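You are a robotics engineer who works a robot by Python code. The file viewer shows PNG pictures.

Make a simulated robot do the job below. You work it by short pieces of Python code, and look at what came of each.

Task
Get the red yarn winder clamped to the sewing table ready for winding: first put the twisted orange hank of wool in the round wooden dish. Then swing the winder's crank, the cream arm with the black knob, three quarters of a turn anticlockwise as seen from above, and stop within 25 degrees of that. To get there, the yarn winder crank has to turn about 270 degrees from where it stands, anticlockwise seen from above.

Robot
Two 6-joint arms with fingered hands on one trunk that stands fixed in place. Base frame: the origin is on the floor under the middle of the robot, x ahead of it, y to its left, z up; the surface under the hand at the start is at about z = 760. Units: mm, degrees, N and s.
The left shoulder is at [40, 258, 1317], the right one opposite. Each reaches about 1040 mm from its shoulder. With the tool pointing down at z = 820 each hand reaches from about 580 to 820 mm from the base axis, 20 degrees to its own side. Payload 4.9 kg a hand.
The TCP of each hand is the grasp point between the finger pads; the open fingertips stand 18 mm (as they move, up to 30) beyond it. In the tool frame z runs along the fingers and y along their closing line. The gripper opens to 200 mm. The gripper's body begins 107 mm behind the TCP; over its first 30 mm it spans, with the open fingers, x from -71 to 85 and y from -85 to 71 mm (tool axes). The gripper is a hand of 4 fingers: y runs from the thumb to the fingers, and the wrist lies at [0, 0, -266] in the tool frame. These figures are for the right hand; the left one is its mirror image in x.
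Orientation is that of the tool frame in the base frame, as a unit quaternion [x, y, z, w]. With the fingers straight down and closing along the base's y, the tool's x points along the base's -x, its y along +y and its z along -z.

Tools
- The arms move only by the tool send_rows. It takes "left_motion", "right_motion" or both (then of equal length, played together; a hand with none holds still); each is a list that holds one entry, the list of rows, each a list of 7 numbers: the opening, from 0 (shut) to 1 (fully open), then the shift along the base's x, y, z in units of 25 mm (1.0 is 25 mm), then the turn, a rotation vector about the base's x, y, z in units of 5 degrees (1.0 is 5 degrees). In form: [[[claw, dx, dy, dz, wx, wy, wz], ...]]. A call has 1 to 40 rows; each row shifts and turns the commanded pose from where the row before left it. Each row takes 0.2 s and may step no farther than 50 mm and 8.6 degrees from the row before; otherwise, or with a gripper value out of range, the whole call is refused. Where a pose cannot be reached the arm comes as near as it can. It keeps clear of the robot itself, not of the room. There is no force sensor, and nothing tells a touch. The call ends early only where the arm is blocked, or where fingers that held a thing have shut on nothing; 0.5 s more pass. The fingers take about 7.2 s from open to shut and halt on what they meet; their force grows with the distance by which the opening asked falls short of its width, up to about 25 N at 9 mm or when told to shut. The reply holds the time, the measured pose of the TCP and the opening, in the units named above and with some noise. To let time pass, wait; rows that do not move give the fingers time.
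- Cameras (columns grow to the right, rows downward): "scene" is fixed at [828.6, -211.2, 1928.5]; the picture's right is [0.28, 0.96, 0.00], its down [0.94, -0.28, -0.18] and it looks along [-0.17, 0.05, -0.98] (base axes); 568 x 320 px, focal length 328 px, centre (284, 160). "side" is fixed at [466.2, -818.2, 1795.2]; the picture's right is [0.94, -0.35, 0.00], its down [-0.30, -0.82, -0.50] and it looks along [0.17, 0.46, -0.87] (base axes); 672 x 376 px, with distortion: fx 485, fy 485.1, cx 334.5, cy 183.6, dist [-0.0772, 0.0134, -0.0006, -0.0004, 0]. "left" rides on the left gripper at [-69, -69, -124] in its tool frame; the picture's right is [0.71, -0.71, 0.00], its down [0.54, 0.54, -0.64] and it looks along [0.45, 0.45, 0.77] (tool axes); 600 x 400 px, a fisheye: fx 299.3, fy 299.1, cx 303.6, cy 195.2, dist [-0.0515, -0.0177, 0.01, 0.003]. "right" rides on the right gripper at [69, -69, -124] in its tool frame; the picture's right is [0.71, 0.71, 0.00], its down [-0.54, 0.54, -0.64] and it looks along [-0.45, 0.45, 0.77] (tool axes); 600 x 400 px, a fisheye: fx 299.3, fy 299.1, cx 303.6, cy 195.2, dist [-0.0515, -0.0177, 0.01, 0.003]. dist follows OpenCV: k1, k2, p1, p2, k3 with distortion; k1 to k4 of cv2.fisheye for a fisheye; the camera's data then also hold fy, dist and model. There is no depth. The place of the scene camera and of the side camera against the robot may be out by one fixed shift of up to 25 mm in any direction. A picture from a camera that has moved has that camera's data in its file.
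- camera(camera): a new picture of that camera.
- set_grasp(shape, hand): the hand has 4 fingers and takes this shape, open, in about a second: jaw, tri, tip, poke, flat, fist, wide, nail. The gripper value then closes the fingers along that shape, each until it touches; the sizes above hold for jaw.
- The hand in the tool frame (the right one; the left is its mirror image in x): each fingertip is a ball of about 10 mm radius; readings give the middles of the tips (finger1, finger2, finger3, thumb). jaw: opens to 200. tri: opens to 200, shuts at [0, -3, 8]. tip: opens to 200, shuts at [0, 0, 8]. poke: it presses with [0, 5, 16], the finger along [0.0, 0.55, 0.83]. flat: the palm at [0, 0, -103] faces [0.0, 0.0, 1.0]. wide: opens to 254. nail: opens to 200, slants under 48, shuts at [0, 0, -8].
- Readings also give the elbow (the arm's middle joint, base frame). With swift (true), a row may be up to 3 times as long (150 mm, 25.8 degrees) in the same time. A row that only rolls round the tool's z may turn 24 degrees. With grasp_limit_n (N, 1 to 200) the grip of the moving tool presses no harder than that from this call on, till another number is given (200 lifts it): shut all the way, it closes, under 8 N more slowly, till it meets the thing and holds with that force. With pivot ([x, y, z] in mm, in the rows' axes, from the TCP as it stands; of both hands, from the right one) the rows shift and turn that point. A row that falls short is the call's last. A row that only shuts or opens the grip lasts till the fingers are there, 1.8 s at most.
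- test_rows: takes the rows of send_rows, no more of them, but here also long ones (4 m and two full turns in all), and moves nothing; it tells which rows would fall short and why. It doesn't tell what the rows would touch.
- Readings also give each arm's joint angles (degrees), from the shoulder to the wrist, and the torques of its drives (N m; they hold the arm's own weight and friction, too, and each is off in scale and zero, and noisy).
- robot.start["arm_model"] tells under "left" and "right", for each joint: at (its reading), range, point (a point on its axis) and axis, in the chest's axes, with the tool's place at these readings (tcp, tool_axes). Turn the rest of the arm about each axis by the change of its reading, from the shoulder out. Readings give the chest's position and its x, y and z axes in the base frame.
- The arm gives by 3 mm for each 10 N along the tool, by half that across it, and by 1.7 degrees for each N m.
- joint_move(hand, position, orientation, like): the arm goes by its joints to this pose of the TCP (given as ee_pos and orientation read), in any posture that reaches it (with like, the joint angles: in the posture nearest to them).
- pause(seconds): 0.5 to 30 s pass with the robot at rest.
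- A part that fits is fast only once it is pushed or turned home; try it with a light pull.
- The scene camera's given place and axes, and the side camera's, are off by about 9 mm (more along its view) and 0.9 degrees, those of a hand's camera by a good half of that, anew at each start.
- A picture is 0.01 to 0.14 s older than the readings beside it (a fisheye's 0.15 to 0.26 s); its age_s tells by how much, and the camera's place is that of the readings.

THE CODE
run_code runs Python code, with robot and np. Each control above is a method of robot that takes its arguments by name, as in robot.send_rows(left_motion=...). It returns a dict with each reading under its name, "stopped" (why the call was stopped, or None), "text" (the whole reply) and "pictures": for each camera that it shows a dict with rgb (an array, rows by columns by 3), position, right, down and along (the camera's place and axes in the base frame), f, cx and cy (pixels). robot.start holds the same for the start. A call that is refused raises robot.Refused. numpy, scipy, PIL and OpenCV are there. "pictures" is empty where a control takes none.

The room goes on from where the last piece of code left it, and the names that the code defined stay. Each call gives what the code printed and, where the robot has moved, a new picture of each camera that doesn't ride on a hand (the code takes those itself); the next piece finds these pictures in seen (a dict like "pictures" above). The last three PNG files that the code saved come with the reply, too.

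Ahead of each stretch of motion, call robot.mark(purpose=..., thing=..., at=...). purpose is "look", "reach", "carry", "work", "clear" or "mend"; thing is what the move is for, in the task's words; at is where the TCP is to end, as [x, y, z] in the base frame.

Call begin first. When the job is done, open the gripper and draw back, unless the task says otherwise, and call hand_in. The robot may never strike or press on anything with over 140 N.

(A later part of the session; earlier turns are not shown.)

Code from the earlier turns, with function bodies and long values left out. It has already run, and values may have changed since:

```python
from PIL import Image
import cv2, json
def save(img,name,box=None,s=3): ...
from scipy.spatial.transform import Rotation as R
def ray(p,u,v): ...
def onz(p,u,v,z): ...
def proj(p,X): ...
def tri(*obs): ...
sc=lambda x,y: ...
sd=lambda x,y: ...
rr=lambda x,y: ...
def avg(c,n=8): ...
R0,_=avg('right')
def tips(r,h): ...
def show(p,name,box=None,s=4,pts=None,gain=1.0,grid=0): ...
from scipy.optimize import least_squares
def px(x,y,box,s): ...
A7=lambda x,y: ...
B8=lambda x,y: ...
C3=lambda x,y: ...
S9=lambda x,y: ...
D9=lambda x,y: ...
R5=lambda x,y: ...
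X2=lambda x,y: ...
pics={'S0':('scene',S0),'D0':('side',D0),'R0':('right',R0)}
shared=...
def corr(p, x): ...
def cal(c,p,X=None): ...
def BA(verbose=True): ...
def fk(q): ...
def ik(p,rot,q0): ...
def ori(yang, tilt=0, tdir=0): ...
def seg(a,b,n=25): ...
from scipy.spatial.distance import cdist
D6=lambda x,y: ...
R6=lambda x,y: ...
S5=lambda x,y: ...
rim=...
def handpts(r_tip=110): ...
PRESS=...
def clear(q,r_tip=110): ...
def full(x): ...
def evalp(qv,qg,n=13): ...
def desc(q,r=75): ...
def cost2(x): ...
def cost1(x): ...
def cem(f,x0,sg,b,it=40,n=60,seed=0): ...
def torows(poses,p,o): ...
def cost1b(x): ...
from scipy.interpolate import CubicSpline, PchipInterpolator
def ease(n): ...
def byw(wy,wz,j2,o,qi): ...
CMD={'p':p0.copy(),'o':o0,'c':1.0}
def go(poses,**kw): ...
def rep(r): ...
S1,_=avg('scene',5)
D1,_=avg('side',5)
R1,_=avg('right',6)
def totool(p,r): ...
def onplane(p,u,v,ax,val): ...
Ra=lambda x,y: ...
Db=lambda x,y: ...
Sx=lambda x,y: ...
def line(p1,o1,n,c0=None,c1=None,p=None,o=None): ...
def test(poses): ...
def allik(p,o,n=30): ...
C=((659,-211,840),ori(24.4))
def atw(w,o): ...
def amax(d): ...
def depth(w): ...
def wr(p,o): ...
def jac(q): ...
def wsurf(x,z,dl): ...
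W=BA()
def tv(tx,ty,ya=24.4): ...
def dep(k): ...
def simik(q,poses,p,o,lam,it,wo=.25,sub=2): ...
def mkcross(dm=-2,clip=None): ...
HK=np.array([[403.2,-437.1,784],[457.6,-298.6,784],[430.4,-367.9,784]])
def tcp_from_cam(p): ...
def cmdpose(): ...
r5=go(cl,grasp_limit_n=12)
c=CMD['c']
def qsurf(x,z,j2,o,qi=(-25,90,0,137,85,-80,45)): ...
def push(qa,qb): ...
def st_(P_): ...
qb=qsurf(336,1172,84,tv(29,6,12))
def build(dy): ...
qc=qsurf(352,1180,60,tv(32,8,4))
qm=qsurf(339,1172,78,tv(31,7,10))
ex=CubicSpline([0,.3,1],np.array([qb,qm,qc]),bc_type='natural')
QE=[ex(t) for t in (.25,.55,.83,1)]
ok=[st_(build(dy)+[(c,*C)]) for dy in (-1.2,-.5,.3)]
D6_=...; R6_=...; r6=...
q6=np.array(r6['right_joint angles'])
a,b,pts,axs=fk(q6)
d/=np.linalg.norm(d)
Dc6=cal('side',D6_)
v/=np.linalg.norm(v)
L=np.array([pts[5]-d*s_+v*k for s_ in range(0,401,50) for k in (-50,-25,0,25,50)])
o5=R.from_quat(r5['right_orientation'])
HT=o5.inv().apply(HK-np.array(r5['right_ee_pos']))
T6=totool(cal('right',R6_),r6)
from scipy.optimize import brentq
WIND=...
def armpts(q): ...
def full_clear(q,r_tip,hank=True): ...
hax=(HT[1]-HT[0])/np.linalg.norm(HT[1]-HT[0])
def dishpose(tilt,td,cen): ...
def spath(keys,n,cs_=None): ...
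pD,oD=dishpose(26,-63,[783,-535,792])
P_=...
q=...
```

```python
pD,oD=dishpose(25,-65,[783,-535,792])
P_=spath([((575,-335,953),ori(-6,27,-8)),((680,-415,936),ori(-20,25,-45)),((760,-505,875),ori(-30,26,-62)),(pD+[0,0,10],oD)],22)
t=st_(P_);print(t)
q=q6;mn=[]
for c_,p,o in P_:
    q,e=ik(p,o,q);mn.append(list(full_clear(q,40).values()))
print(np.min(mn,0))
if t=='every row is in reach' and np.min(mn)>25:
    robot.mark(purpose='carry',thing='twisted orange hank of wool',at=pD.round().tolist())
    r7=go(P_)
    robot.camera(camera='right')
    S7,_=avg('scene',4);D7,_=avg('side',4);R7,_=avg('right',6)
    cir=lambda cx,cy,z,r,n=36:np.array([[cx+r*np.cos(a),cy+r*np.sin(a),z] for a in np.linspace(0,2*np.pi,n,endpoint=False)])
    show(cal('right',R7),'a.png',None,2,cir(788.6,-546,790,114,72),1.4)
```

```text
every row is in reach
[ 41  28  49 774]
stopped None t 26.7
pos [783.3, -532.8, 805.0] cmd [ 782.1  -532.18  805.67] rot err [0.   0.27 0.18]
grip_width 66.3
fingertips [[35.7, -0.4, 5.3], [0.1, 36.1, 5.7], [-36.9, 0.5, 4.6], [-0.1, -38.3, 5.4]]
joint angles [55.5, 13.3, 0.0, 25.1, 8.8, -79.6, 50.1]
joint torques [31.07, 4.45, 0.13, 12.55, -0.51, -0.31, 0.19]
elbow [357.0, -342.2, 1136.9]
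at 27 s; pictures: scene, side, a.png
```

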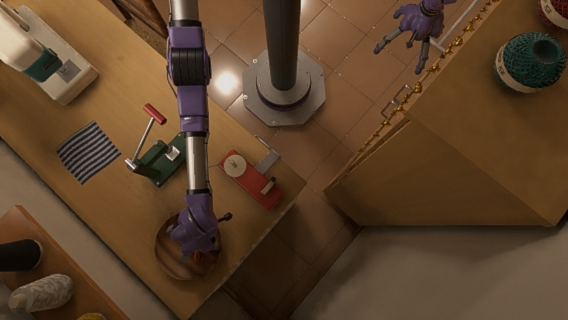

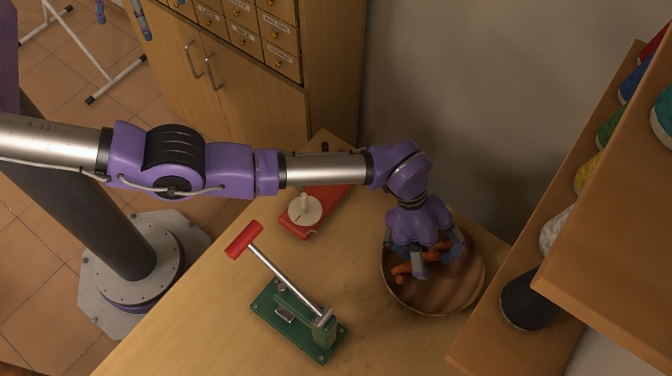

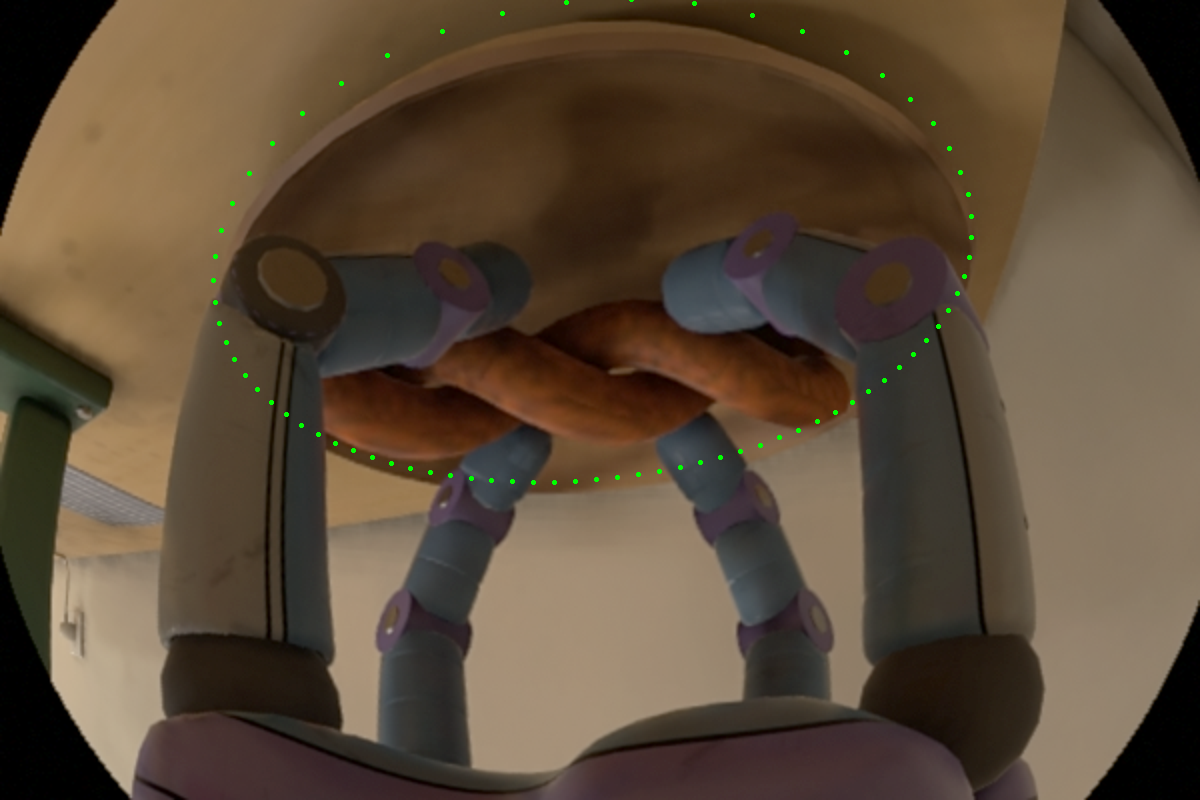

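```python
R7c=cal('right',R7);Sc=cal('scene',S1);Dc=cal('side',D1);Rc=cal('right',R0)
rim2=[(Dc if i<11 else Rc if i<23 else Sc,uv) for i,(p,uv) in enumerate(rim)][:27]+[(R7c,X2(*a)) for a in [(245,225),(310,135),(400,73),(500,36),(625,20),(750,40),(850,80),(930,145),(972,240)]]
s=least_squares(lambda x:[np.linalg.norm(onz(p,*uv,x[2])[:2]-x[:2])-x[3] for p,uv in rim2],[790,-548,790,120]);print('dish',s.x,s.fun.round(1));DISH=s.x
def rect(p,z,cx,cy,h,n):
    g=np.linspace(-h,h,n);X,Y=np.meshgrid(cx+g,cy-g);uv=proj(p,np.c_[X.ravel(),Y.ravel(),np.full(n*n,z)]).reshape(n,n,2).astype(np.float32)
    return cv2.remap(p['rgb'],uv[...,0],uv[...,1],cv2.INTER_CUBIC)
from scipy.ndimage import gaussian_filter as gf
def hp(im): g=np.log(im.astype(float).mean(2)+5);return gf(g,2)-gf(g,10)
for a_,b_,nm in [(Rc,Sc,'R-S'),(Dc,Sc,'D-S'),(Rc,Dc,'R-D')]:
    print(nm,[(z,round(np.corrcoef(hp(rect(a_,z,789,-548,58,117)).ravel(),hp(rect(b_,z,789,-548,58,117)).ravel())[0,1],3)) for z in range(750,790,4)])
ims=[np.hstack([rect(p,z,789,-548,125,330) for p in (Rc,Dc,R7c)]) for z in (762,770)]
im=np.vstack(ims);Image.fromarray((255*(im/255.)**.6).astype(np.uint8)).save('a.png')
print(tips(r7,'right'))
```

```text
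dish [ 788.47 -547.42  791.78  113.38] [ 0.1  0.4  2.6  3.5  3.6  1.  -0.8 -1.4 -1.3  0.2 -0.2  0.9  1.4  1.2  3.2  2.5  0.7 -0.   1.3 -0.8 -2.3 -2.  -0.1 -2.  -0.6  2.6  1.5 -3.5 -2.3 -1.6 -1.3
 -1.2 -2.1 -2.2 -1.7  0.8]
R-S [(750, np.float64(0.803)), (754, np.float64(0.886)), (758, np.float64(0.951)), (762, np.float64(0.986)), (766, np.float64(0.983)), (770, np.float64(0.946)), (774, np.float64(0.882)), (778, np.float64(0.79)), (782, np.float64(0.672)), (786, np.float64(0.538))]
D-S [(750, np.float64(0.75)), (754, np.float64(0.841)), (758, np.float64(0.915)), (762, np.float64(0.964)), (766, np.float64(0.986)), (770, np.float64(0.981)), (774, np.float64(0.952)), (778, np.float64(0.902)), (782, np.float64(0.835)), (786, np.float64(0.753))]
R-D [(750, np.float64(0.344)), (754, np.float64(0.578)), (758, np.float64(0.788)), (762, np.float64(0.937)), (766, np.float64(0.991)), (770, np.float64(0.938)), (774, np.float64(0.787)), (778, np.float64(0.563)), (782, np.float64(0.297)), (786, np.float64(0.026))]
[[ 804.48 -506.54  792.18]
 [ 813.18 -552.37  812.75]
 [ 763.25 -563.84  809.14]
 [ 753.62 -516.41  786.39]]
at 27 s; pictures: a.png
```

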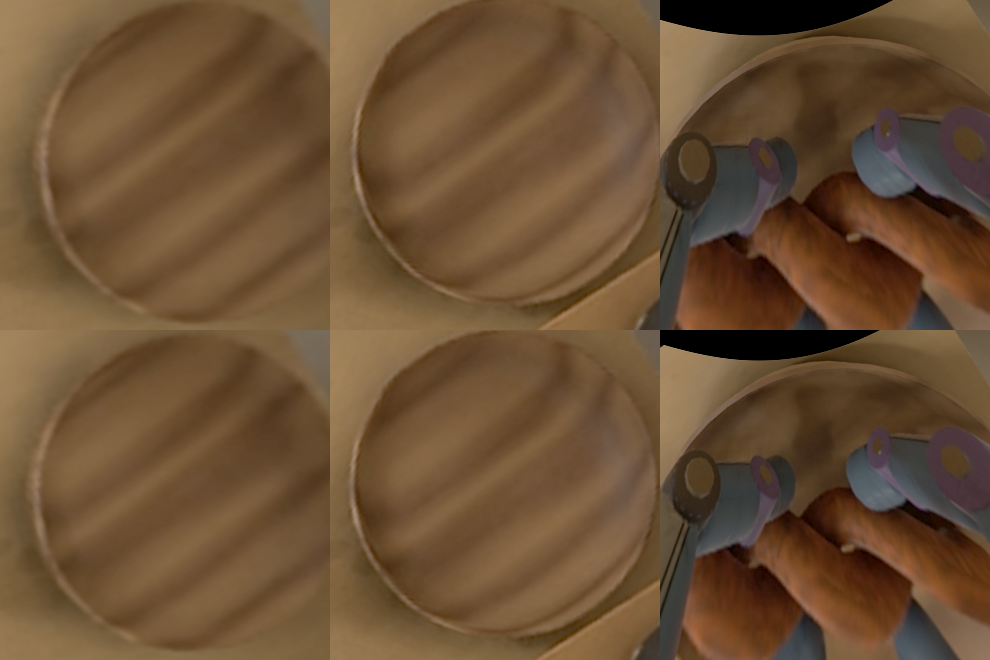

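```python
pL=CMD['p']+[0,0,-9]
low=line(pL,oD,3)
rel=[(0.23+0.25*(i+1)/9,pL+[0,0,1.15*i],oD) for i in range(9)]
pU=np.array([767,-494,880.]);oU=ori(-28,23,-63)
up=line(pU,oU,6,0.48,0.48,p=rel[-1][1],o=oD)
t=st_(low+rel+up);print(t)
q=np.array(r7['right_joint angles']);mn=[]
for c_,p,o in low+rel+up:
    q,e=ik(p,o,q);mn.append(list(full_clear(q,58,False).values()))
print(np.min(mn,0))
if t=='every row is in reach' and np.min(mn)>22:
    robot.mark(purpose='carry',thing='twisted orange hank of wool',at=pL.round().tolist())
    r8=go(low)
    if r8['stopped'] is None:
        robot.mark(purpose='clear',thing='twisted orange hank of wool',at=pU.tolist())
        r9=go(rel+up)
        robot.camera(camera='right')
        S9_,_=avg('scene',4);D9_,_=avg('side',4);R9,_=avg('right',4)
        show(cal('right',R9),'a.png',None,2,None,1.4)
```

```text
every row is in reach
[173  28 110 758]
stopped None t 27.6
pos [783.1, -532.5, 798.6] cmd [ 782.1  -532.18  796.67] rot err [-0.05  0.39  0.25]
grip_width 66.3
fingertips [[35.7, -0.4, 5.3], [0.1, 37.5, 5.8], [-34.9, 0.5, 5.3], [0.5, -37.1, 4.9]]
joint angles [57.1, 13.2, 0.0, 21.2, 7.2, -76.9, 49.6]
joint torques [27.73, 4.85, 0.02, 10.65, -0.15, -0.21, 0.27]
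elbow [360.9, -345.9, 1144.7]
stopped None t 31.0
pos [765.2, -494.7, 877.3] cmd [ 767. -494.  880.] rot err [-0.02  0.21 -0.27]
grip_width 95.1
fingertips [[56.7, -0.3, 8.3], [0.8, 56.4, 7.9], [-57.4, 0.0, 7.6], [-0.4, -57.7, 7.8]]
joint angles [46.6, 13.0, 0.0, 52.1, 22.8, -104.0, 51.9]
joint torques [30.0, 5.09, -0.07, 12.97, -0.48, -0.45, 0.27]
elbow [327.0, -341.9, 1093.5]
at 31 s; pictures: scene, side, a.png
```

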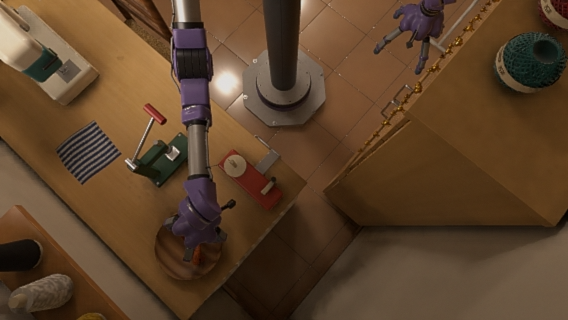

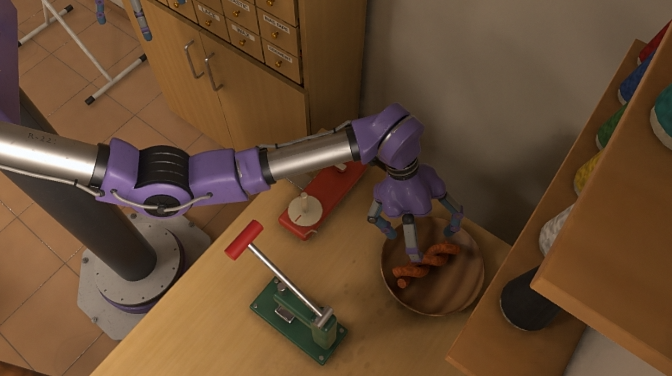

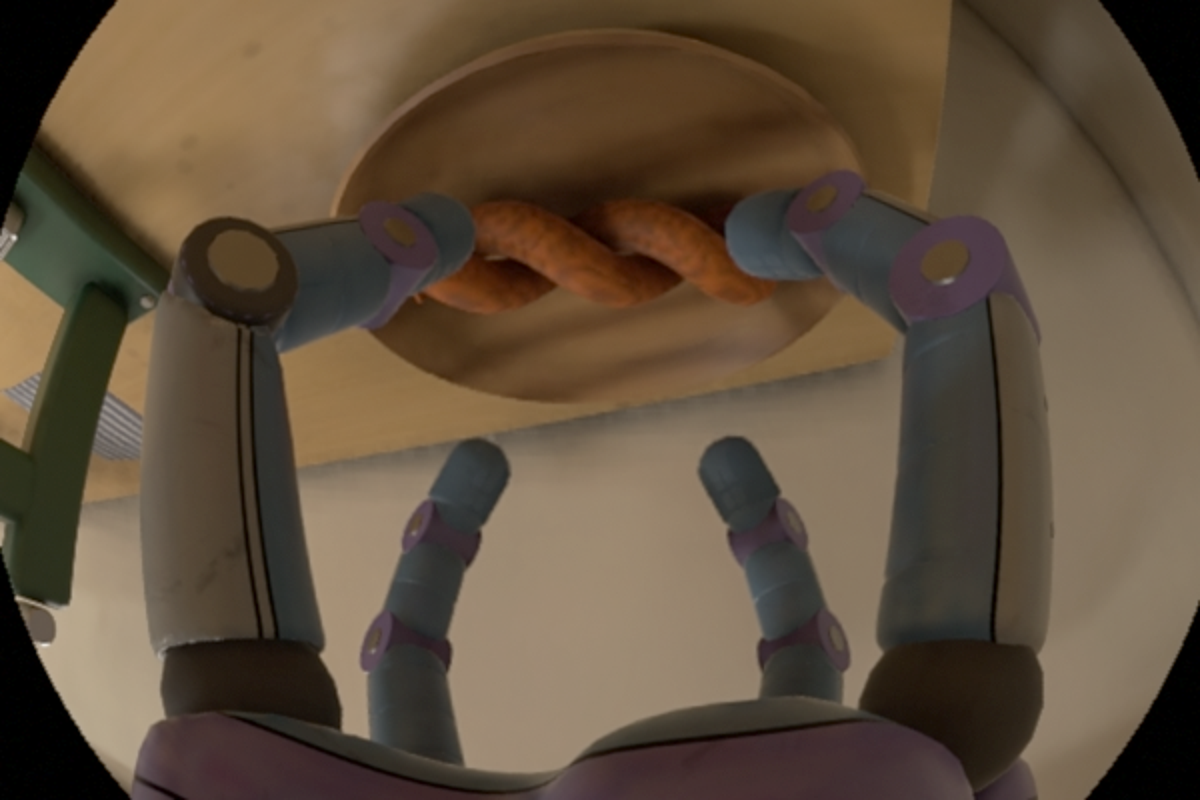

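```python
pics.update(R6=('right',R6_))
R10=lambda x,y:px(x,y,(330,40),10)
shared['knobtop'].append(('R6',R10(802,520)));shared['armend'].append(('R6',R10(378,668)))
shared['spindletop'].append(('R6',X2(596,276)));shared['mark'].append(('R6',X2(493,188)));shared['s_a'].append(('R6',X2(122,305)));shared['corner'].append(('R6',X2(853,36)))
W=BA(False)
for n in ('knobtop','armend','disc','spindletop','corner','mark'): print(n,W[n])
KN=W['knobtop'][:2];v=KN-W['armend'][:2];a0=np.degrees(np.arctan2(v[1],v[0]));print(a0,np.linalg.norm(v))
RAD=50;HUB=KN-v/np.linalg.norm(v)*RAD;print(HUB)
oK=ori(-12);pK=np.r_[KN,836]
AP=spath([((735,-395,915),ori(-23,16,-56)),((680,-262,915),ori(-15,6,-35)),((KN[0]+1,KN[1]-4,878),ori(-12.5,1,-20)),(pK,oK)],19,lambda i,t:0.48-0.20*min(1,(i+1)/12))
def arc(a_from,a_to,n,c_): return [(c_,np.r_[HUB+RAD*np.array([np.cos(np.radians(a)),np.sin(np.radians(a))]),pK[2]],oK) for a in a_from+(a_to-a_from)*ease(n)]
q=np.array(r9['right_joint angles'])
for c_,p,o in AP+arc(a0,a0+270,10,.1):
    q,e=ik(p,o,q);print(round(e,1),round(c_,2),desc(q,40),full_clear(q,10+100*c_,False))
print(st_(AP+arc(a0,a0+270,20,.1)))
mod=np.vstack([cir(*KN,W['knobtop'][2],8,16),cir(*KN,808,8,16),cir(*HUB,788,10,16)])
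show(cal('right',R6_),'a.png',(330,40,440,130),9,mod,1.5)
show(cal('side',D1),'b.png',(305,130,375,190),14,mod,1.5)
show(cal('right',R1),'c.png',(275,232,340,285),14,mod,1.5)
```

```text
knobtop [ 659.41 -212.86  854.98]
armend [ 691.26 -262.03  810.75]
disc [ 569.01 -328.87  794.29]
spindletop [ 569.57 -329.68  868.8 ]
corner [691.65 -98.34 759.54]
mark [ 547.94 -342.96  797.11]
122.93244260518829 58.586913543839074
[ 686.59 -254.82]
0.0 0.46 [ 765. -486.  883.] tilt 22 to -63 yaz -25 wr [ 718. -396. 1129.] el [ 325. -339. 1088.] cl [181.  86.] q [  46.   13.    0.   54.   24. -106.   52.] {'hand_press': 175, 'arm_press': 40, 'hand_winder': 108, 'low': 848}
0.0 0.45 [ 761. -476.  887.] tilt 22 to -62 yaz -25 wr [ 715. -389. 1134.] el [ 323. -336. 1084.] cl [182.  90.] q [  45.   12.    0.   56.   26. -108.   53.] {'hand_press': 177, 'arm_press': 44, 'hand_winder': 106, 'low': 853}
0.0 0.43 [ 757. -462.  892.] tilt 21 to -61 yaz -25 wr [ 712. -380. 1141.] el [ 320. -333. 1080.] cl [185.  96.] q [  45.   12.    0.   58.   28. -111.   54.] {'hand_press': 179, 'arm_press': 50, 'hand_winder': 105, 'low': 860}
0.0 0.41 [ 752. -446.  898.] tilt 20 to -60 yaz -24 wr [ 708. -369. 1149.] el [ 318. -328. 1076.] cl [188. 103.] q [  44.   11.    0.   61.   30. -115.   56.] {'hand_press': 183, 'arm_press': 57, 'hand_winder': 105, 'low': 867}
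0.0 0.4 [ 747. -428.  905.] tilt 18 to -59 yaz -23 wr [ 704. -357. 1157.] el [ 315. -322. 1071.] cl [193. 111.] q [  43.   10.    0.   64.   32. -118.   57.] {'hand_press': 189, 'arm_press': 65, 'hand_winder': 108, 'low': 874}
0.0 0.38 [ 740. -409.  911.] tilt 17 to -57 yaz -23 wr [ 698. -344. 1165.] el [ 313. -315. 1066.] cl [192. 120.] q [  42.    9.    0.   67.   35. -122.   59.] {'hand_press': 192, 'arm_press': 75, 'hand_winder': 103, 'low': 882}
0.0 0.36 [ 732. -388.  917.] tilt 16 to -55 yaz -22 wr [ 692. -330. 1173.] el [ 309. -307. 1061.] cl [191. 131.] q [  41.    8.    0.   69.   38. -126.   61.] {'hand_press': 191, 'arm_press': 85, 'hand_winder': 98, 'low': 889}
0.0 0.35 [ 724. -366.  922.] tilt 14 to -52 yaz -21 wr [ 685. -315. 1180.] el [ 306. -298. 1056.] cl [191. 142.] q [  40.    6.    0.   72.   41. -130.   63.] {'hand_press': 191, 'arm_press': 96, 'hand_winder': 95, 'low': 895}
0.0 0.33 [ 715. -343.  925.] tilt 12 to -49 yaz -19 wr [ 677. -300. 1184.] el [ 301. -289. 1050.] cl [192. 154.] q [  39.    5.    0.   75.   44. -134.   65.] {'hand_press': 192, 'arm_press': 109, 'hand_winder': 91, 'low': 899}
0.0 0.31 [ 705. -321.  926.] tilt 11 to -45 yaz -18 wr [ 670. -285. 1187.] el [ 297. -278. 1045.] cl [196. 166.] q [  38.    3.    0.   77.   47. -137.   67.] {'hand_press': 196, 'arm_press': 122, 'hand_winder': 89, 'low': 901}
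0.0 0.3 [ 696. -298.  924.] tilt 9 to -41 yaz -17 wr [ 664. -270. 1187.] el [ 293. -267. 1040.] cl [200. 179.] q [  37.    1.    0.   79.   49. -140.   69.] {'hand_press': 200, 'arm_press': 135, 'hand_winder': 78, 'low': 901}
0.0 0.28 [ 686. -276.  920.] tilt 7 to -37 yaz -16 wr [ 659. -255. 1183.] el [ 288. -256. 1036.] cl [207. 193.] q [  36.   -0.    0.   80.   51. -143.   70.] {'hand_press': 207, 'arm_press': 149, 'hand_winder': 61, 'low': 897}
0.0 0.28 [ 677. -255.  912.] tilt 5 to -34 yaz -15 wr [ 656. -241. 1177.] el [ 284. -245. 1033.] cl [215. 206.] q [  36.   -2.    0.   80.   53. -145.   72.] {'hand_press': 215, 'arm_press': 162, 'hand_winder': 45, 'low': 891}
0.0 0.28 [ 669. -236.  902.] tilt 3 to -30 yaz -14 wr [ 655. -229. 1167.] el [ 280. -235. 1031.] cl [224. 217.] q [  35.   -4.    0.   80.   54. -146.   72.] {'hand_press': 224, 'arm_press': 174, 'hand_winder': 33, 'low': 882}
0.0 0.28 [ 663. -223.  889.] tilt 2 to -25 yaz -13 wr [ 655. -219. 1154.] el [ 277. -228. 1028.] cl [232. 225.] q [  34.   -5.    0.   79.   53. -145.   72.] {'hand_press': 232, 'arm_press': 183, 'hand_winder': 25, 'low': 869}
0.0 0.28 [ 660. -215.  874.] tilt 1 to -18 yaz -12 wr [ 656. -214. 1139.] el [ 274. -225. 1026.] cl [239. 230.] q [  34.   -5.    0.   77.   51. -143.   70.] {'hand_press': 239, 'arm_press': 187, 'hand_winder': 20, 'low': 855}
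0.0 0.28 [ 659. -213.  859.] tilt 0 to -10 yaz -12 wr [ 658. -213. 1124.] el [ 271. -224. 1024.] cl [243. 231.] q [  33.   -5.    0.   76.   49. -140.   67.] {'hand_press': 243, 'arm_press': 189, 'hand_winder': 17, 'low': 840}
0.0 0.28 [ 659. -213.  845.] tilt 0 to -5 yaz -12 wr [ 659. -213. 1111.] el [ 270. -225. 1023.] cl [247. 232.] q [  33.   -5.    0.   75.   47. -137.   65.] {'hand_press': 247, 'arm_press': 190, 'hand_winder': 17, 'low': 827}
0.0 0.28 [ 659. -213.  836.] tilt 0 to -134 yaz -12 wr [ 659. -213. 1102.] el [ 269. -226. 1022.] cl [247. 232.] q [  33.   -5.    0.   73.   46. -135.   64.] {'hand_press': 247, 'arm_press': 190, 'hand_winder': 17, 'low': 818}
0.0 0.1 [ 650. -221.  836.] tilt 0 to -120 yaz -12 wr [ 650. -221. 1102.] el [ 260. -230. 1015.] cl [235. 225.] q [  31.   -4.    0.   76.   48. -137.   65.] {'hand_press': 235, 'arm_press': 186, 'hand_winder': -7, 'low': 818}
code9:5: RuntimeWarning: invalid value encountered in arccos
  return f"{a.round()} tilt {np.degrees(np.arccos(-z[2])):.0f} to {np.degrees(np.arctan2(z[1],z[0])):.0f} yaz {np.degrees(np.arctan2(y[1],y[0])):.0f} wr {pts[5].round()} el {pts[3].round()} cl {np.round(clear(q,r))} q {q.round()}"
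0.0 0.1 [ 640. -238.  836.] tilt nan to -92 yaz -12 wr [ 640. -238. 1102.] el [ 252. -242. 1008.] cl [215. 211.] q [  29.   -2.    0.   79.   51. -139.   66.] {'hand_press': 215, 'arm_press': 174, 'hand_winder': -8, 'low': 818}
0.0 0.1 [ 637. -263.  836.] tilt 0 to 28 yaz -12 wr [ 637. -263. 1102.] el [ 250. -262. 1007.] cl [195. 188.] q [  29.    1.    0.   80.   54. -139.   65.] {'hand_press': 195, 'arm_press': 154, 'hand_winder': -2, 'low': 818}
0.0 0.1 [ 650. -289.  836.] tilt 0 to -51 yaz -12 wr [ 650. -289. 1102.] el [ 260. -281. 1015.] cl [185. 165.] q [  31.    4.    0.   76.   55. -137.   63.] {'hand_press': 185, 'arm_press': 129, 'hand_winder': 11, 'low': 818}
0.0 0.1 [ 676. -304.  836.] tilt 0 to 131 yaz -12 wr [ 676. -304. 1102.] el [ 283. -289. 1034.] cl [197. 153.] q [  36.    5.    0.   69.   52. -132.   59.] {'hand_press': 197, 'arm_press': 112, 'hand_winder': 31, 'low': 818}
0.0 0.1 [ 706. -301.  836.] tilt 0 to 140 yaz -12 wr [ 706. -301. 1102.] el [ 310. -285. 1059.] cl [223. 157.] q [  41.    4.    0.   60.   48. -126.   54.] {'hand_press': 223, 'arm_press': 112, 'hand_winder': 50, 'low': 818}
0.0 0.1 [ 728. -282.  836.] tilt 0 to -40 yaz -12 wr [ 728. -282. 1102.] el [ 330. -272. 1080.] cl [252. 172.] q [  46.    2.    0.   52.   43. -121.   52.] {'hand_press': 252, 'arm_press': 124, 'hand_winder': 44, 'low': 818}
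0.0 0.1 [ 736. -258.  836.] tilt 0 to 44 yaz -12 wr [ 736. -259. 1102.] el [ 337. -258. 1089.] cl [272. 190.] q [  48.    0.    0.   49.   40. -119.   52.] {'hand_press': 272, 'arm_press': 139, 'hand_winder': 27, 'low': 818}
0.0 0.1 [ 734. -239.  836.] tilt 0 to 1 yaz -12 wr [ 734. -239. 1102.] el [ 335. -247. 1087.] cl [282. 204.] q [  47.   -2.    0.   50.   40. -120.   54.] {'hand_press': 282, 'arm_press': 153, 'hand_winder': 13, 'low': 818}
0.0 0.1 [ 729. -228.  836.] tilt 0 to -106 yaz -12 wr [ 729. -228. 1102.] el [ 330. -240. 1081.] cl [285. 212.] q [  46.   -3.    0.   52.   39. -121.   55.] {'hand_press': 285, 'arm_press': 161, 'hand_winder': 6, 'low': 818}
every row is in reach
at 31 s; pictures: scene, side, a.png, b.png, c.png
```

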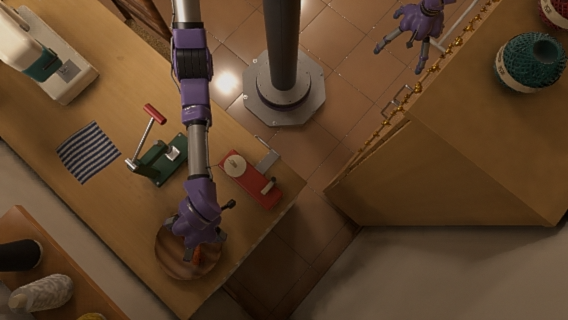

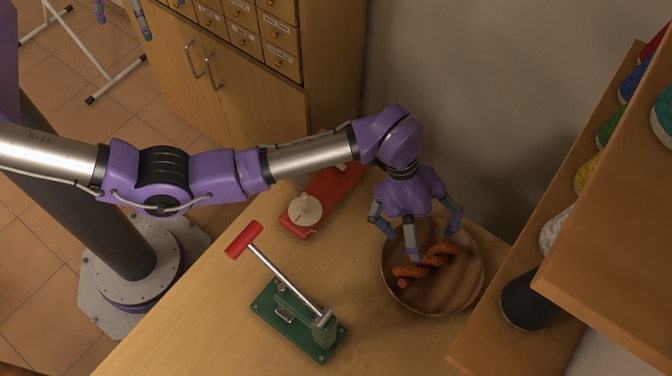

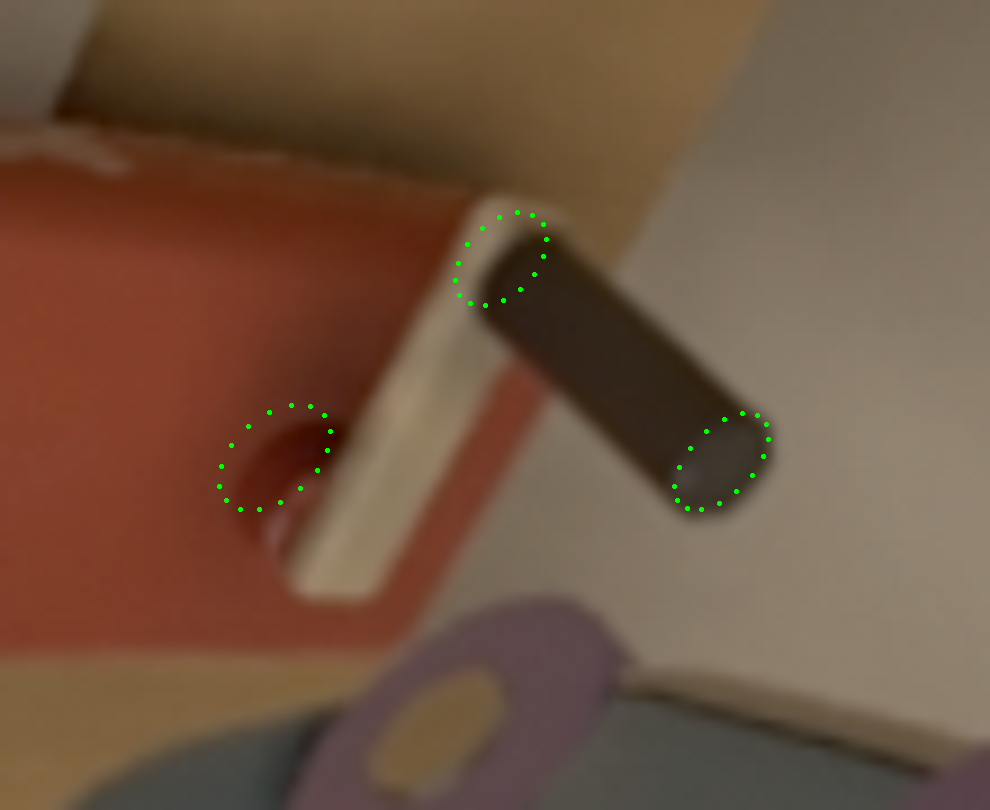

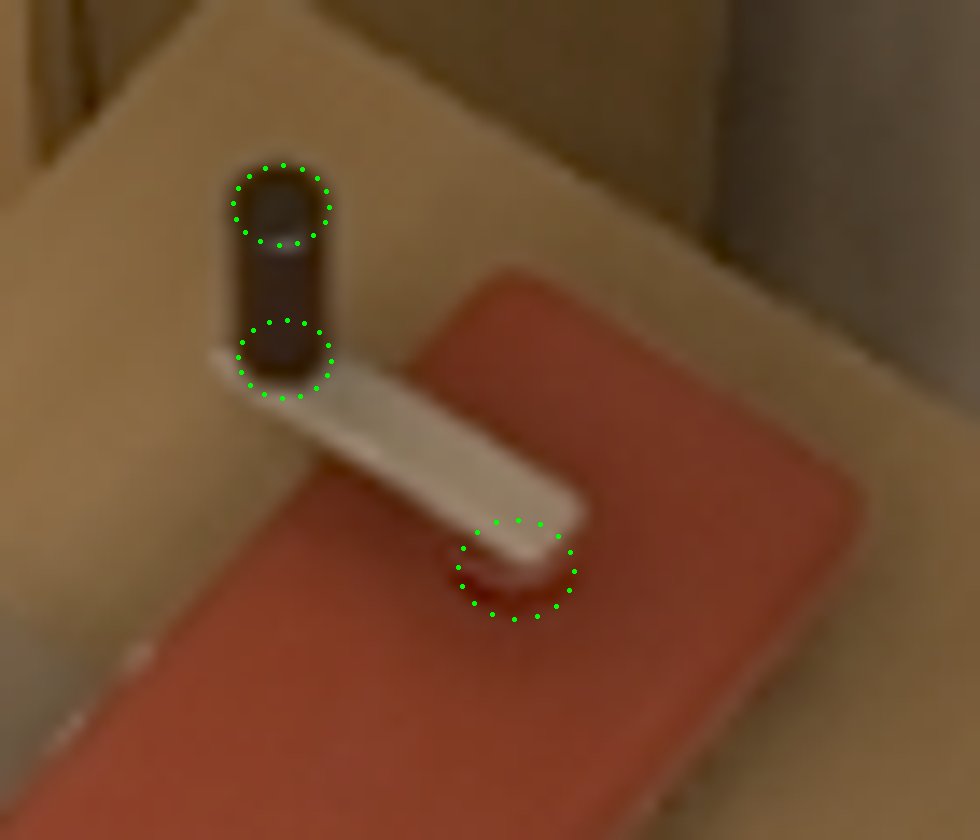

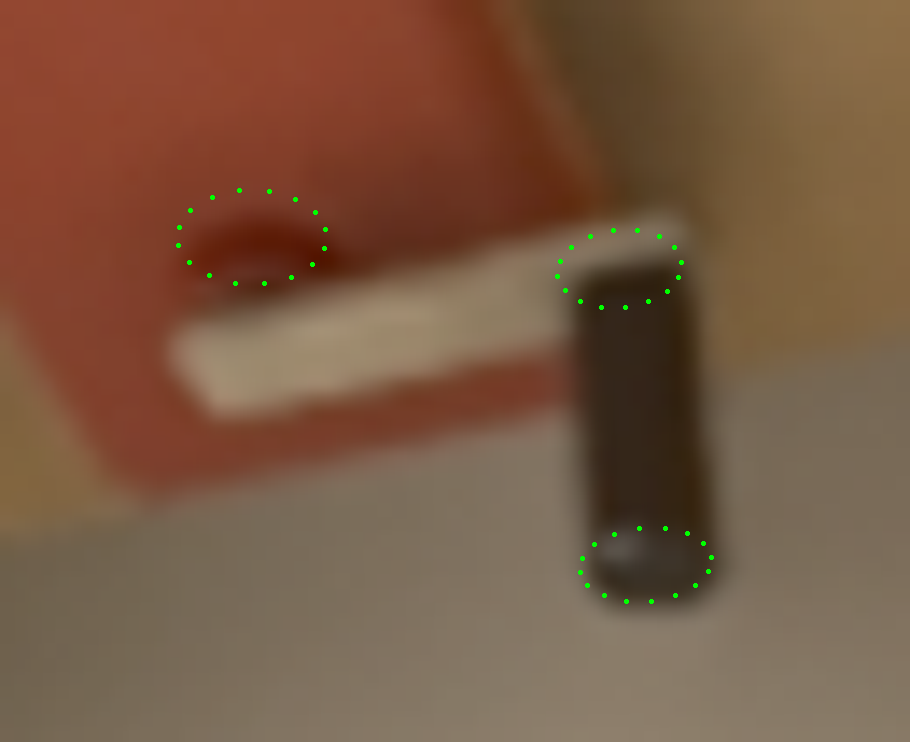

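```python
KN=np.array([659.5,-212.2]);pK=np.r_[KN,841]
AP=spath([((735,-395,915),ori(-23,16,-56)),((680,-262,917),ori(-15,6,-35)),((KN[0]+1,KN[1]-4,881),ori(-12.5,1,-20)),(pK,oK)],19,lambda i,t:0.48-0.22*min(1,(i+1)/12))
t=st_(AP);print(t)
if t=='every row is in reach':
    robot.mark(purpose='reach',thing="black knob of the yarn winder's crank",at=pK.round().tolist())
    r10=go(AP)
    robot.camera(camera='right')
    S10,_=avg('scene',4);D10,_=avg('side',4);RA,_=avg('right',6)
    print(tcp_from_cam(RA)[0])
    mod=np.vstack([cir(*KN,855,8,16),cir(*KN,813,8,16),cir(*HUB,791,10,16)])
    show(cal('right',RA),'a.png',None,2,None,1.4)
    show(cal('right',RA),'b.png',(220,120,400,280),6,mod,1.6)
```

```text
every row is in reach
stopped None t 35.3
pos [660.2, -211.3, 841.3] cmd [ 659.5 -212.2  841. ] rot err [-0.06  0.25 -0.34]
grip_width 50.6
fingertips [[34.8, -0.3, 8.2], [0.0, 35.0, 7.6], [-36.1, -0.4, 7.9], [0.0, -36.0, 8.9]]
joint angles [33.2, -5.2, 0.0, 73.4, 46.6, -135.9, 64.8]
joint torques [25.04, -2.58, 0.16, 12.82, 0.09, -0.41, 0.22]
elbow [270.6, -222.7, 1023.1]
[ 663.59 -211.99  839.43]
at 35 s; pictures: scene, side, a.png, b.png
```

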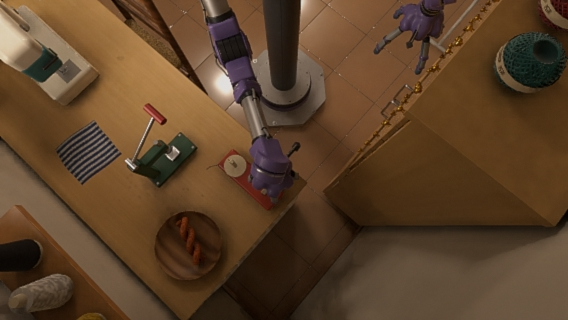

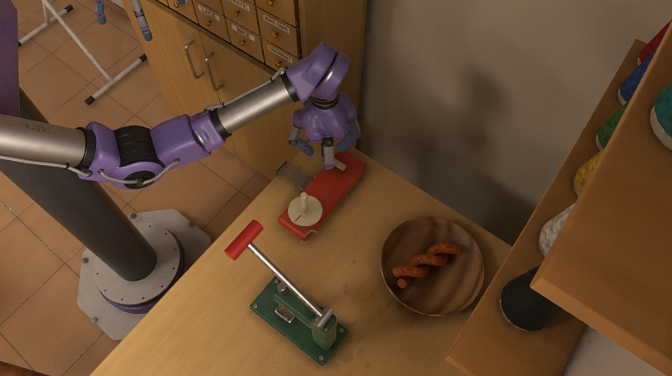

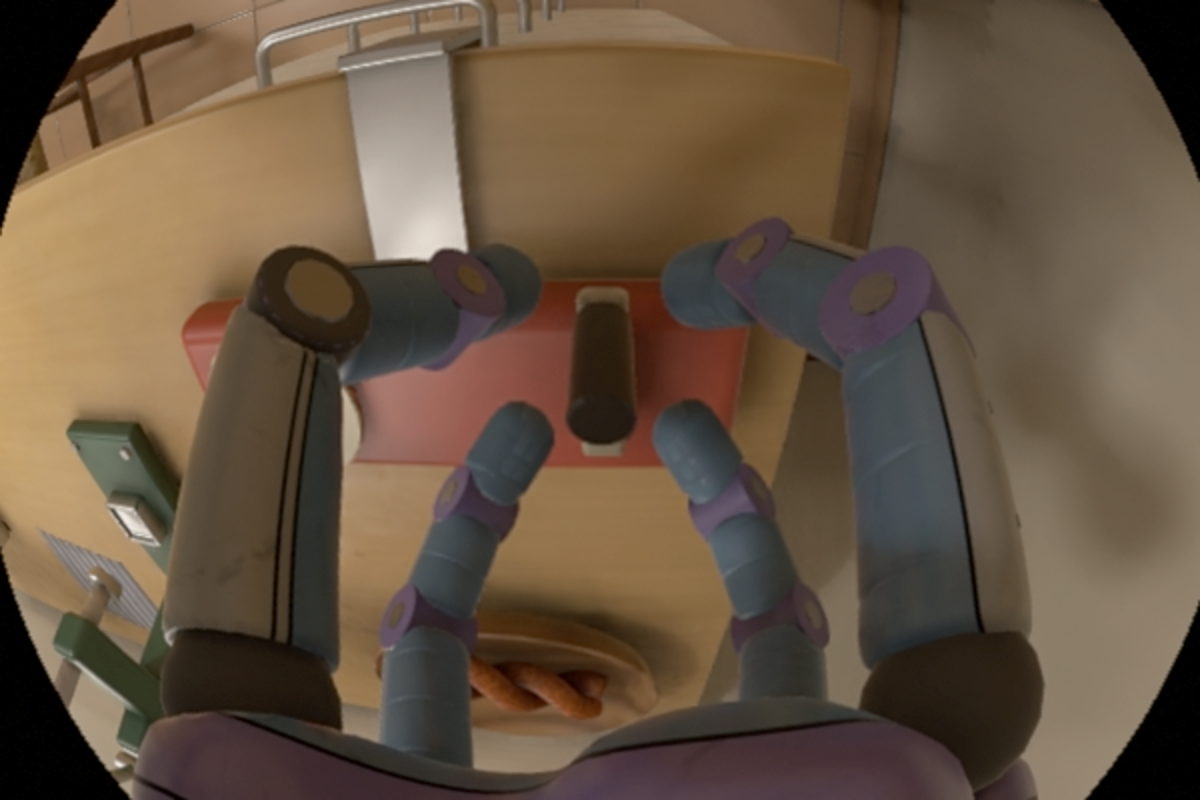

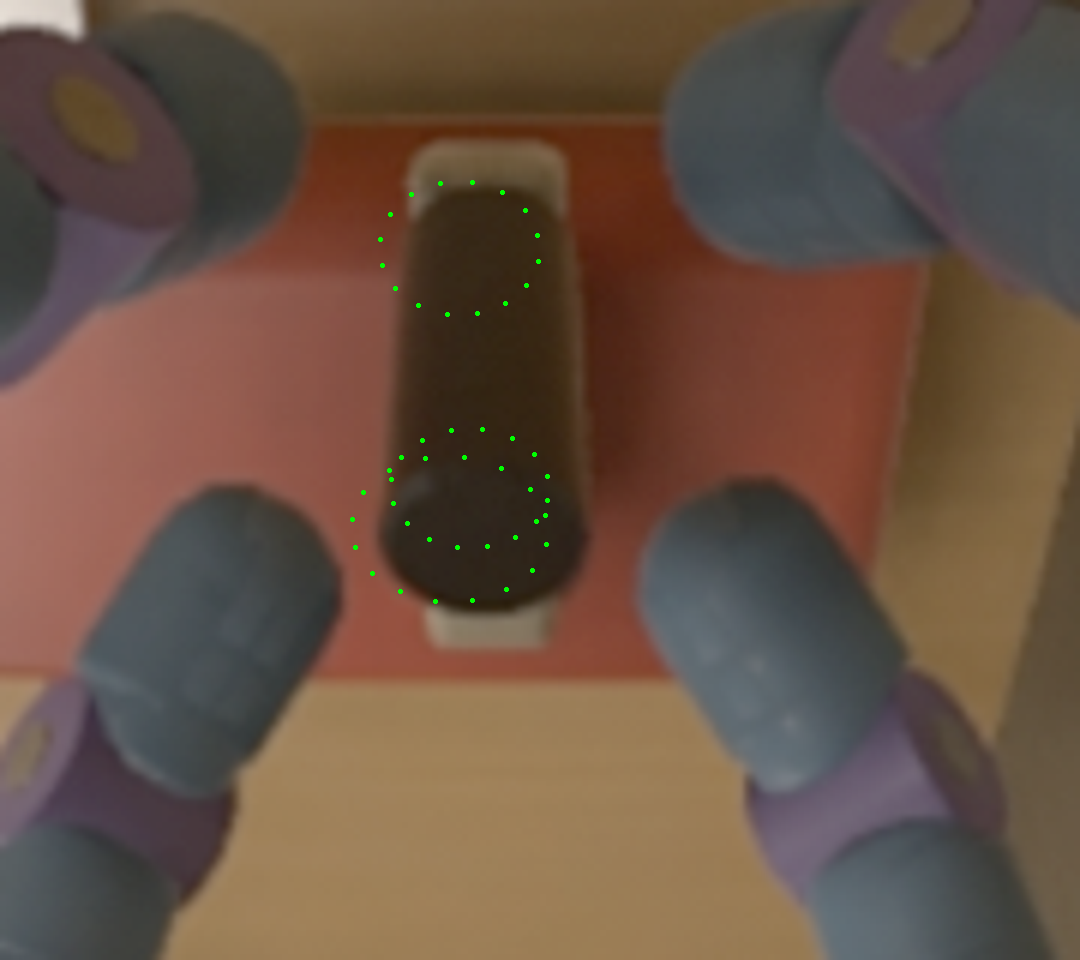

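```python
Tn=dict(RA);Tn.update(position=np.array([69.,-69,-124]),right=np.array([1,1,0])/2**.5,along=np.array([-.4545,.4545,.766]),down=np.array([-.5417,.5417,-.6428]))
Tc=cal('right',Tn);B6=lambda x,y:px(x,y,(220,120),6)
print('tips',proj(Tc,r10['right_fingertips'])*2+1)
print('knob top in tool',onz(Tc,*B6(484,536),-14),'dia',np.linalg.norm(onz(Tc,*B6(381,536),-14)-onz(Tc,*B6(588,536),-14)))
print('arm ends in tool',onz(Tc,*B6(488,165),31),onz(Tc,*B6(488,647),31),'width',np.linalg.norm(onz(Tc,*B6(427,625),31)-onz(Tc,*B6(553,625),31)))
k=onz(Tc,*B6(484,536),-14)
if np.hypot(*k[:2])<2.5:
    robot.mark(purpose='reach',thing="black knob of the yarn winder's crank",at=pK.round().tolist())
    r11=go([(0.072,pK,oK)])
    robot.camera(camera='right')
    RB,_=avg('right',4)
    show(cal('right',RB),'a.png',(150,80,450,320),4,None,1.6)
```

```text
tips [[694.8  279.62]
 [683.37 424.62]
 [517.39 426.22]
 [499.88 278.2 ]]
knob top in tool [ -1.46   1.97 -14.  ] dia 17.275893625586214
arm ends in tool [ 5.27 -4.46 31.  ] [-44.02  43.5   31.  ] width 15.473544486885682
stopped None t 36.4
pos [660.1, -211.8, 839.9] cmd [ 659.5 -212.2  841. ] rot err [ 0.02  0.16 -0.34]
grip_width 15.3
fingertips [[16.3, 0.6, 7.0], [-0.1, 16.9, 7.2], [-17.0, 0.0, 7.0], [0.0, -16.1, 7.6]]
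joint angles [33.0, -5.2, 0.0, 73.5, 46.6, -135.9, 64.8]
joint torques [26.0, -1.44, 0.03, 13.16, -0.07, -0.3, 0.27]
elbow [270.9, -225.2, 1022.7]
at 36 s; pictures: scene, side, a.png
```

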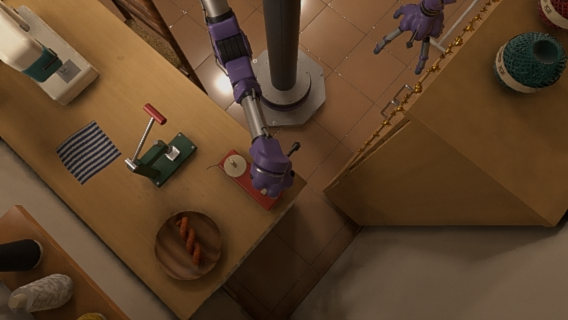

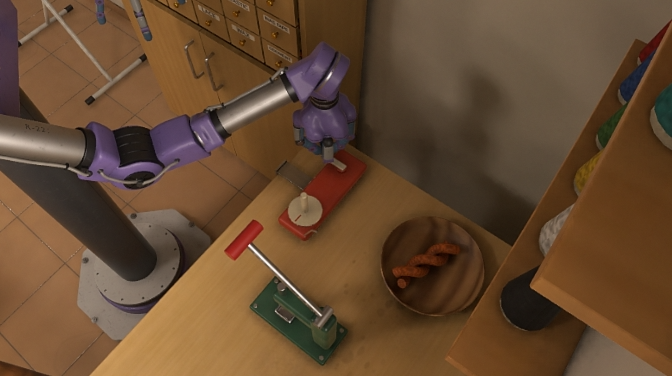

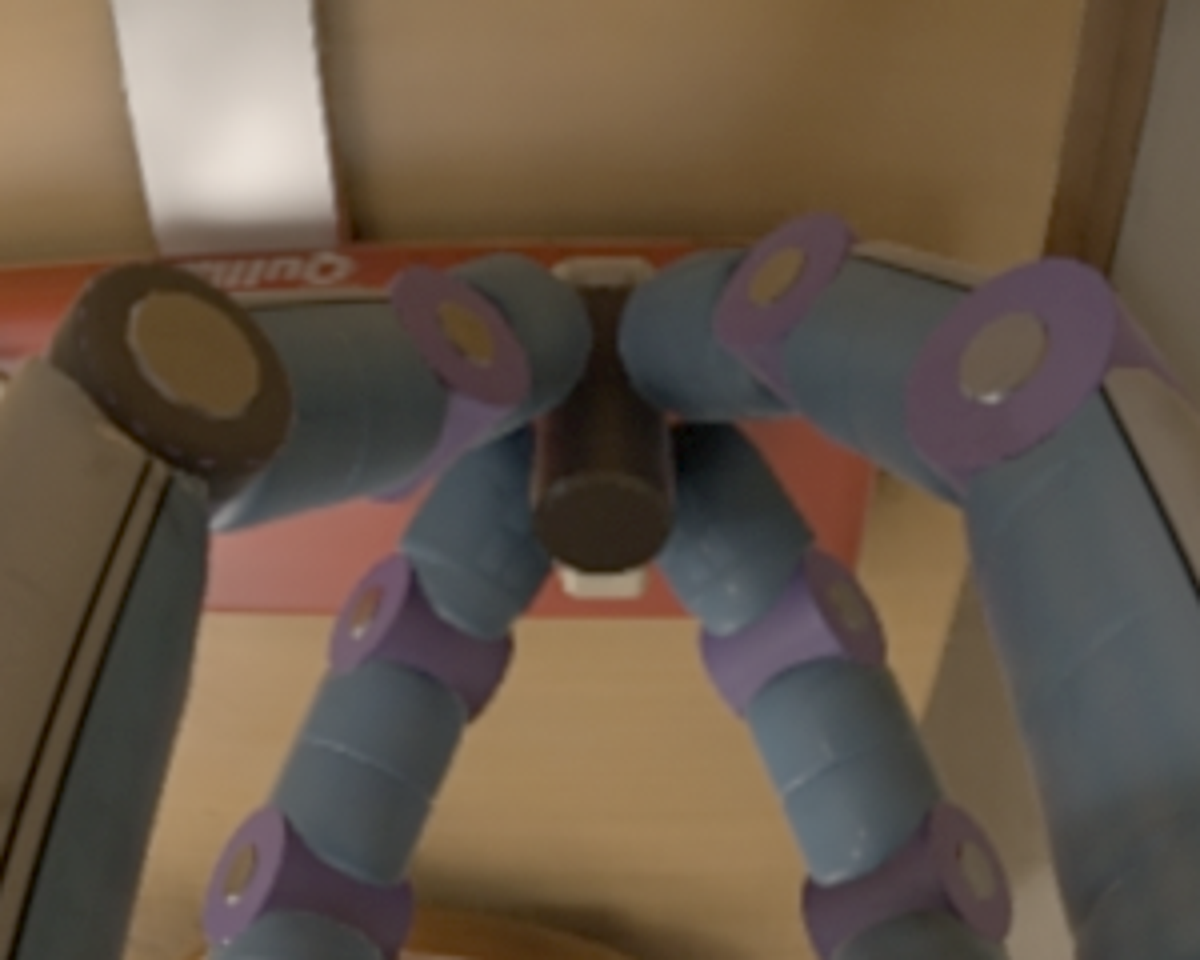

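```python
RAD=51;a0=122.7;HUB=KN-RAD*np.array([np.cos(np.radians(a0)),np.sin(np.radians(a0))]);print(HUB)
A1=arc(a0,a0+90,10,0.072)
robot.mark(purpose='work',thing="yarn winder's crank",at=A1[-1][1].round().tolist())
r12=go(A1)
robot.camera(camera='right')
RC,_=avg('right',4);DC,_=avg('side',4)
show(cal('right',RC),'a.png',(150,80,450,320),4,None,1.6)
show(cal('side',DC),'b.png',(270,110,390,250),6,None,1.5)
```

```text
[ 687.05 -255.12]
stopped None t 38.9
pos [643.6, -281.3, 839.8] cmd [ 644.14 -282.67  841.  ] rot err [0.18 0.14 0.07]
grip_width 17.0
fingertips [[16.1, 1.5, 7.3], [-0.1, 16.9, 7.2], [-16.0, 0.4, 7.0], [-0.1, -14.9, 7.1]]
joint angles [30.4, 2.9, 0.0, 78.1, 56.3, -139.2, 64.7]
joint torques [24.18, 3.47, -0.49, 12.83, -0.9, -0.86, 0.3]
elbow [254.9, -276.9, 1011.4]
at 39 s; pictures: scene, side, a.png, b.png
```

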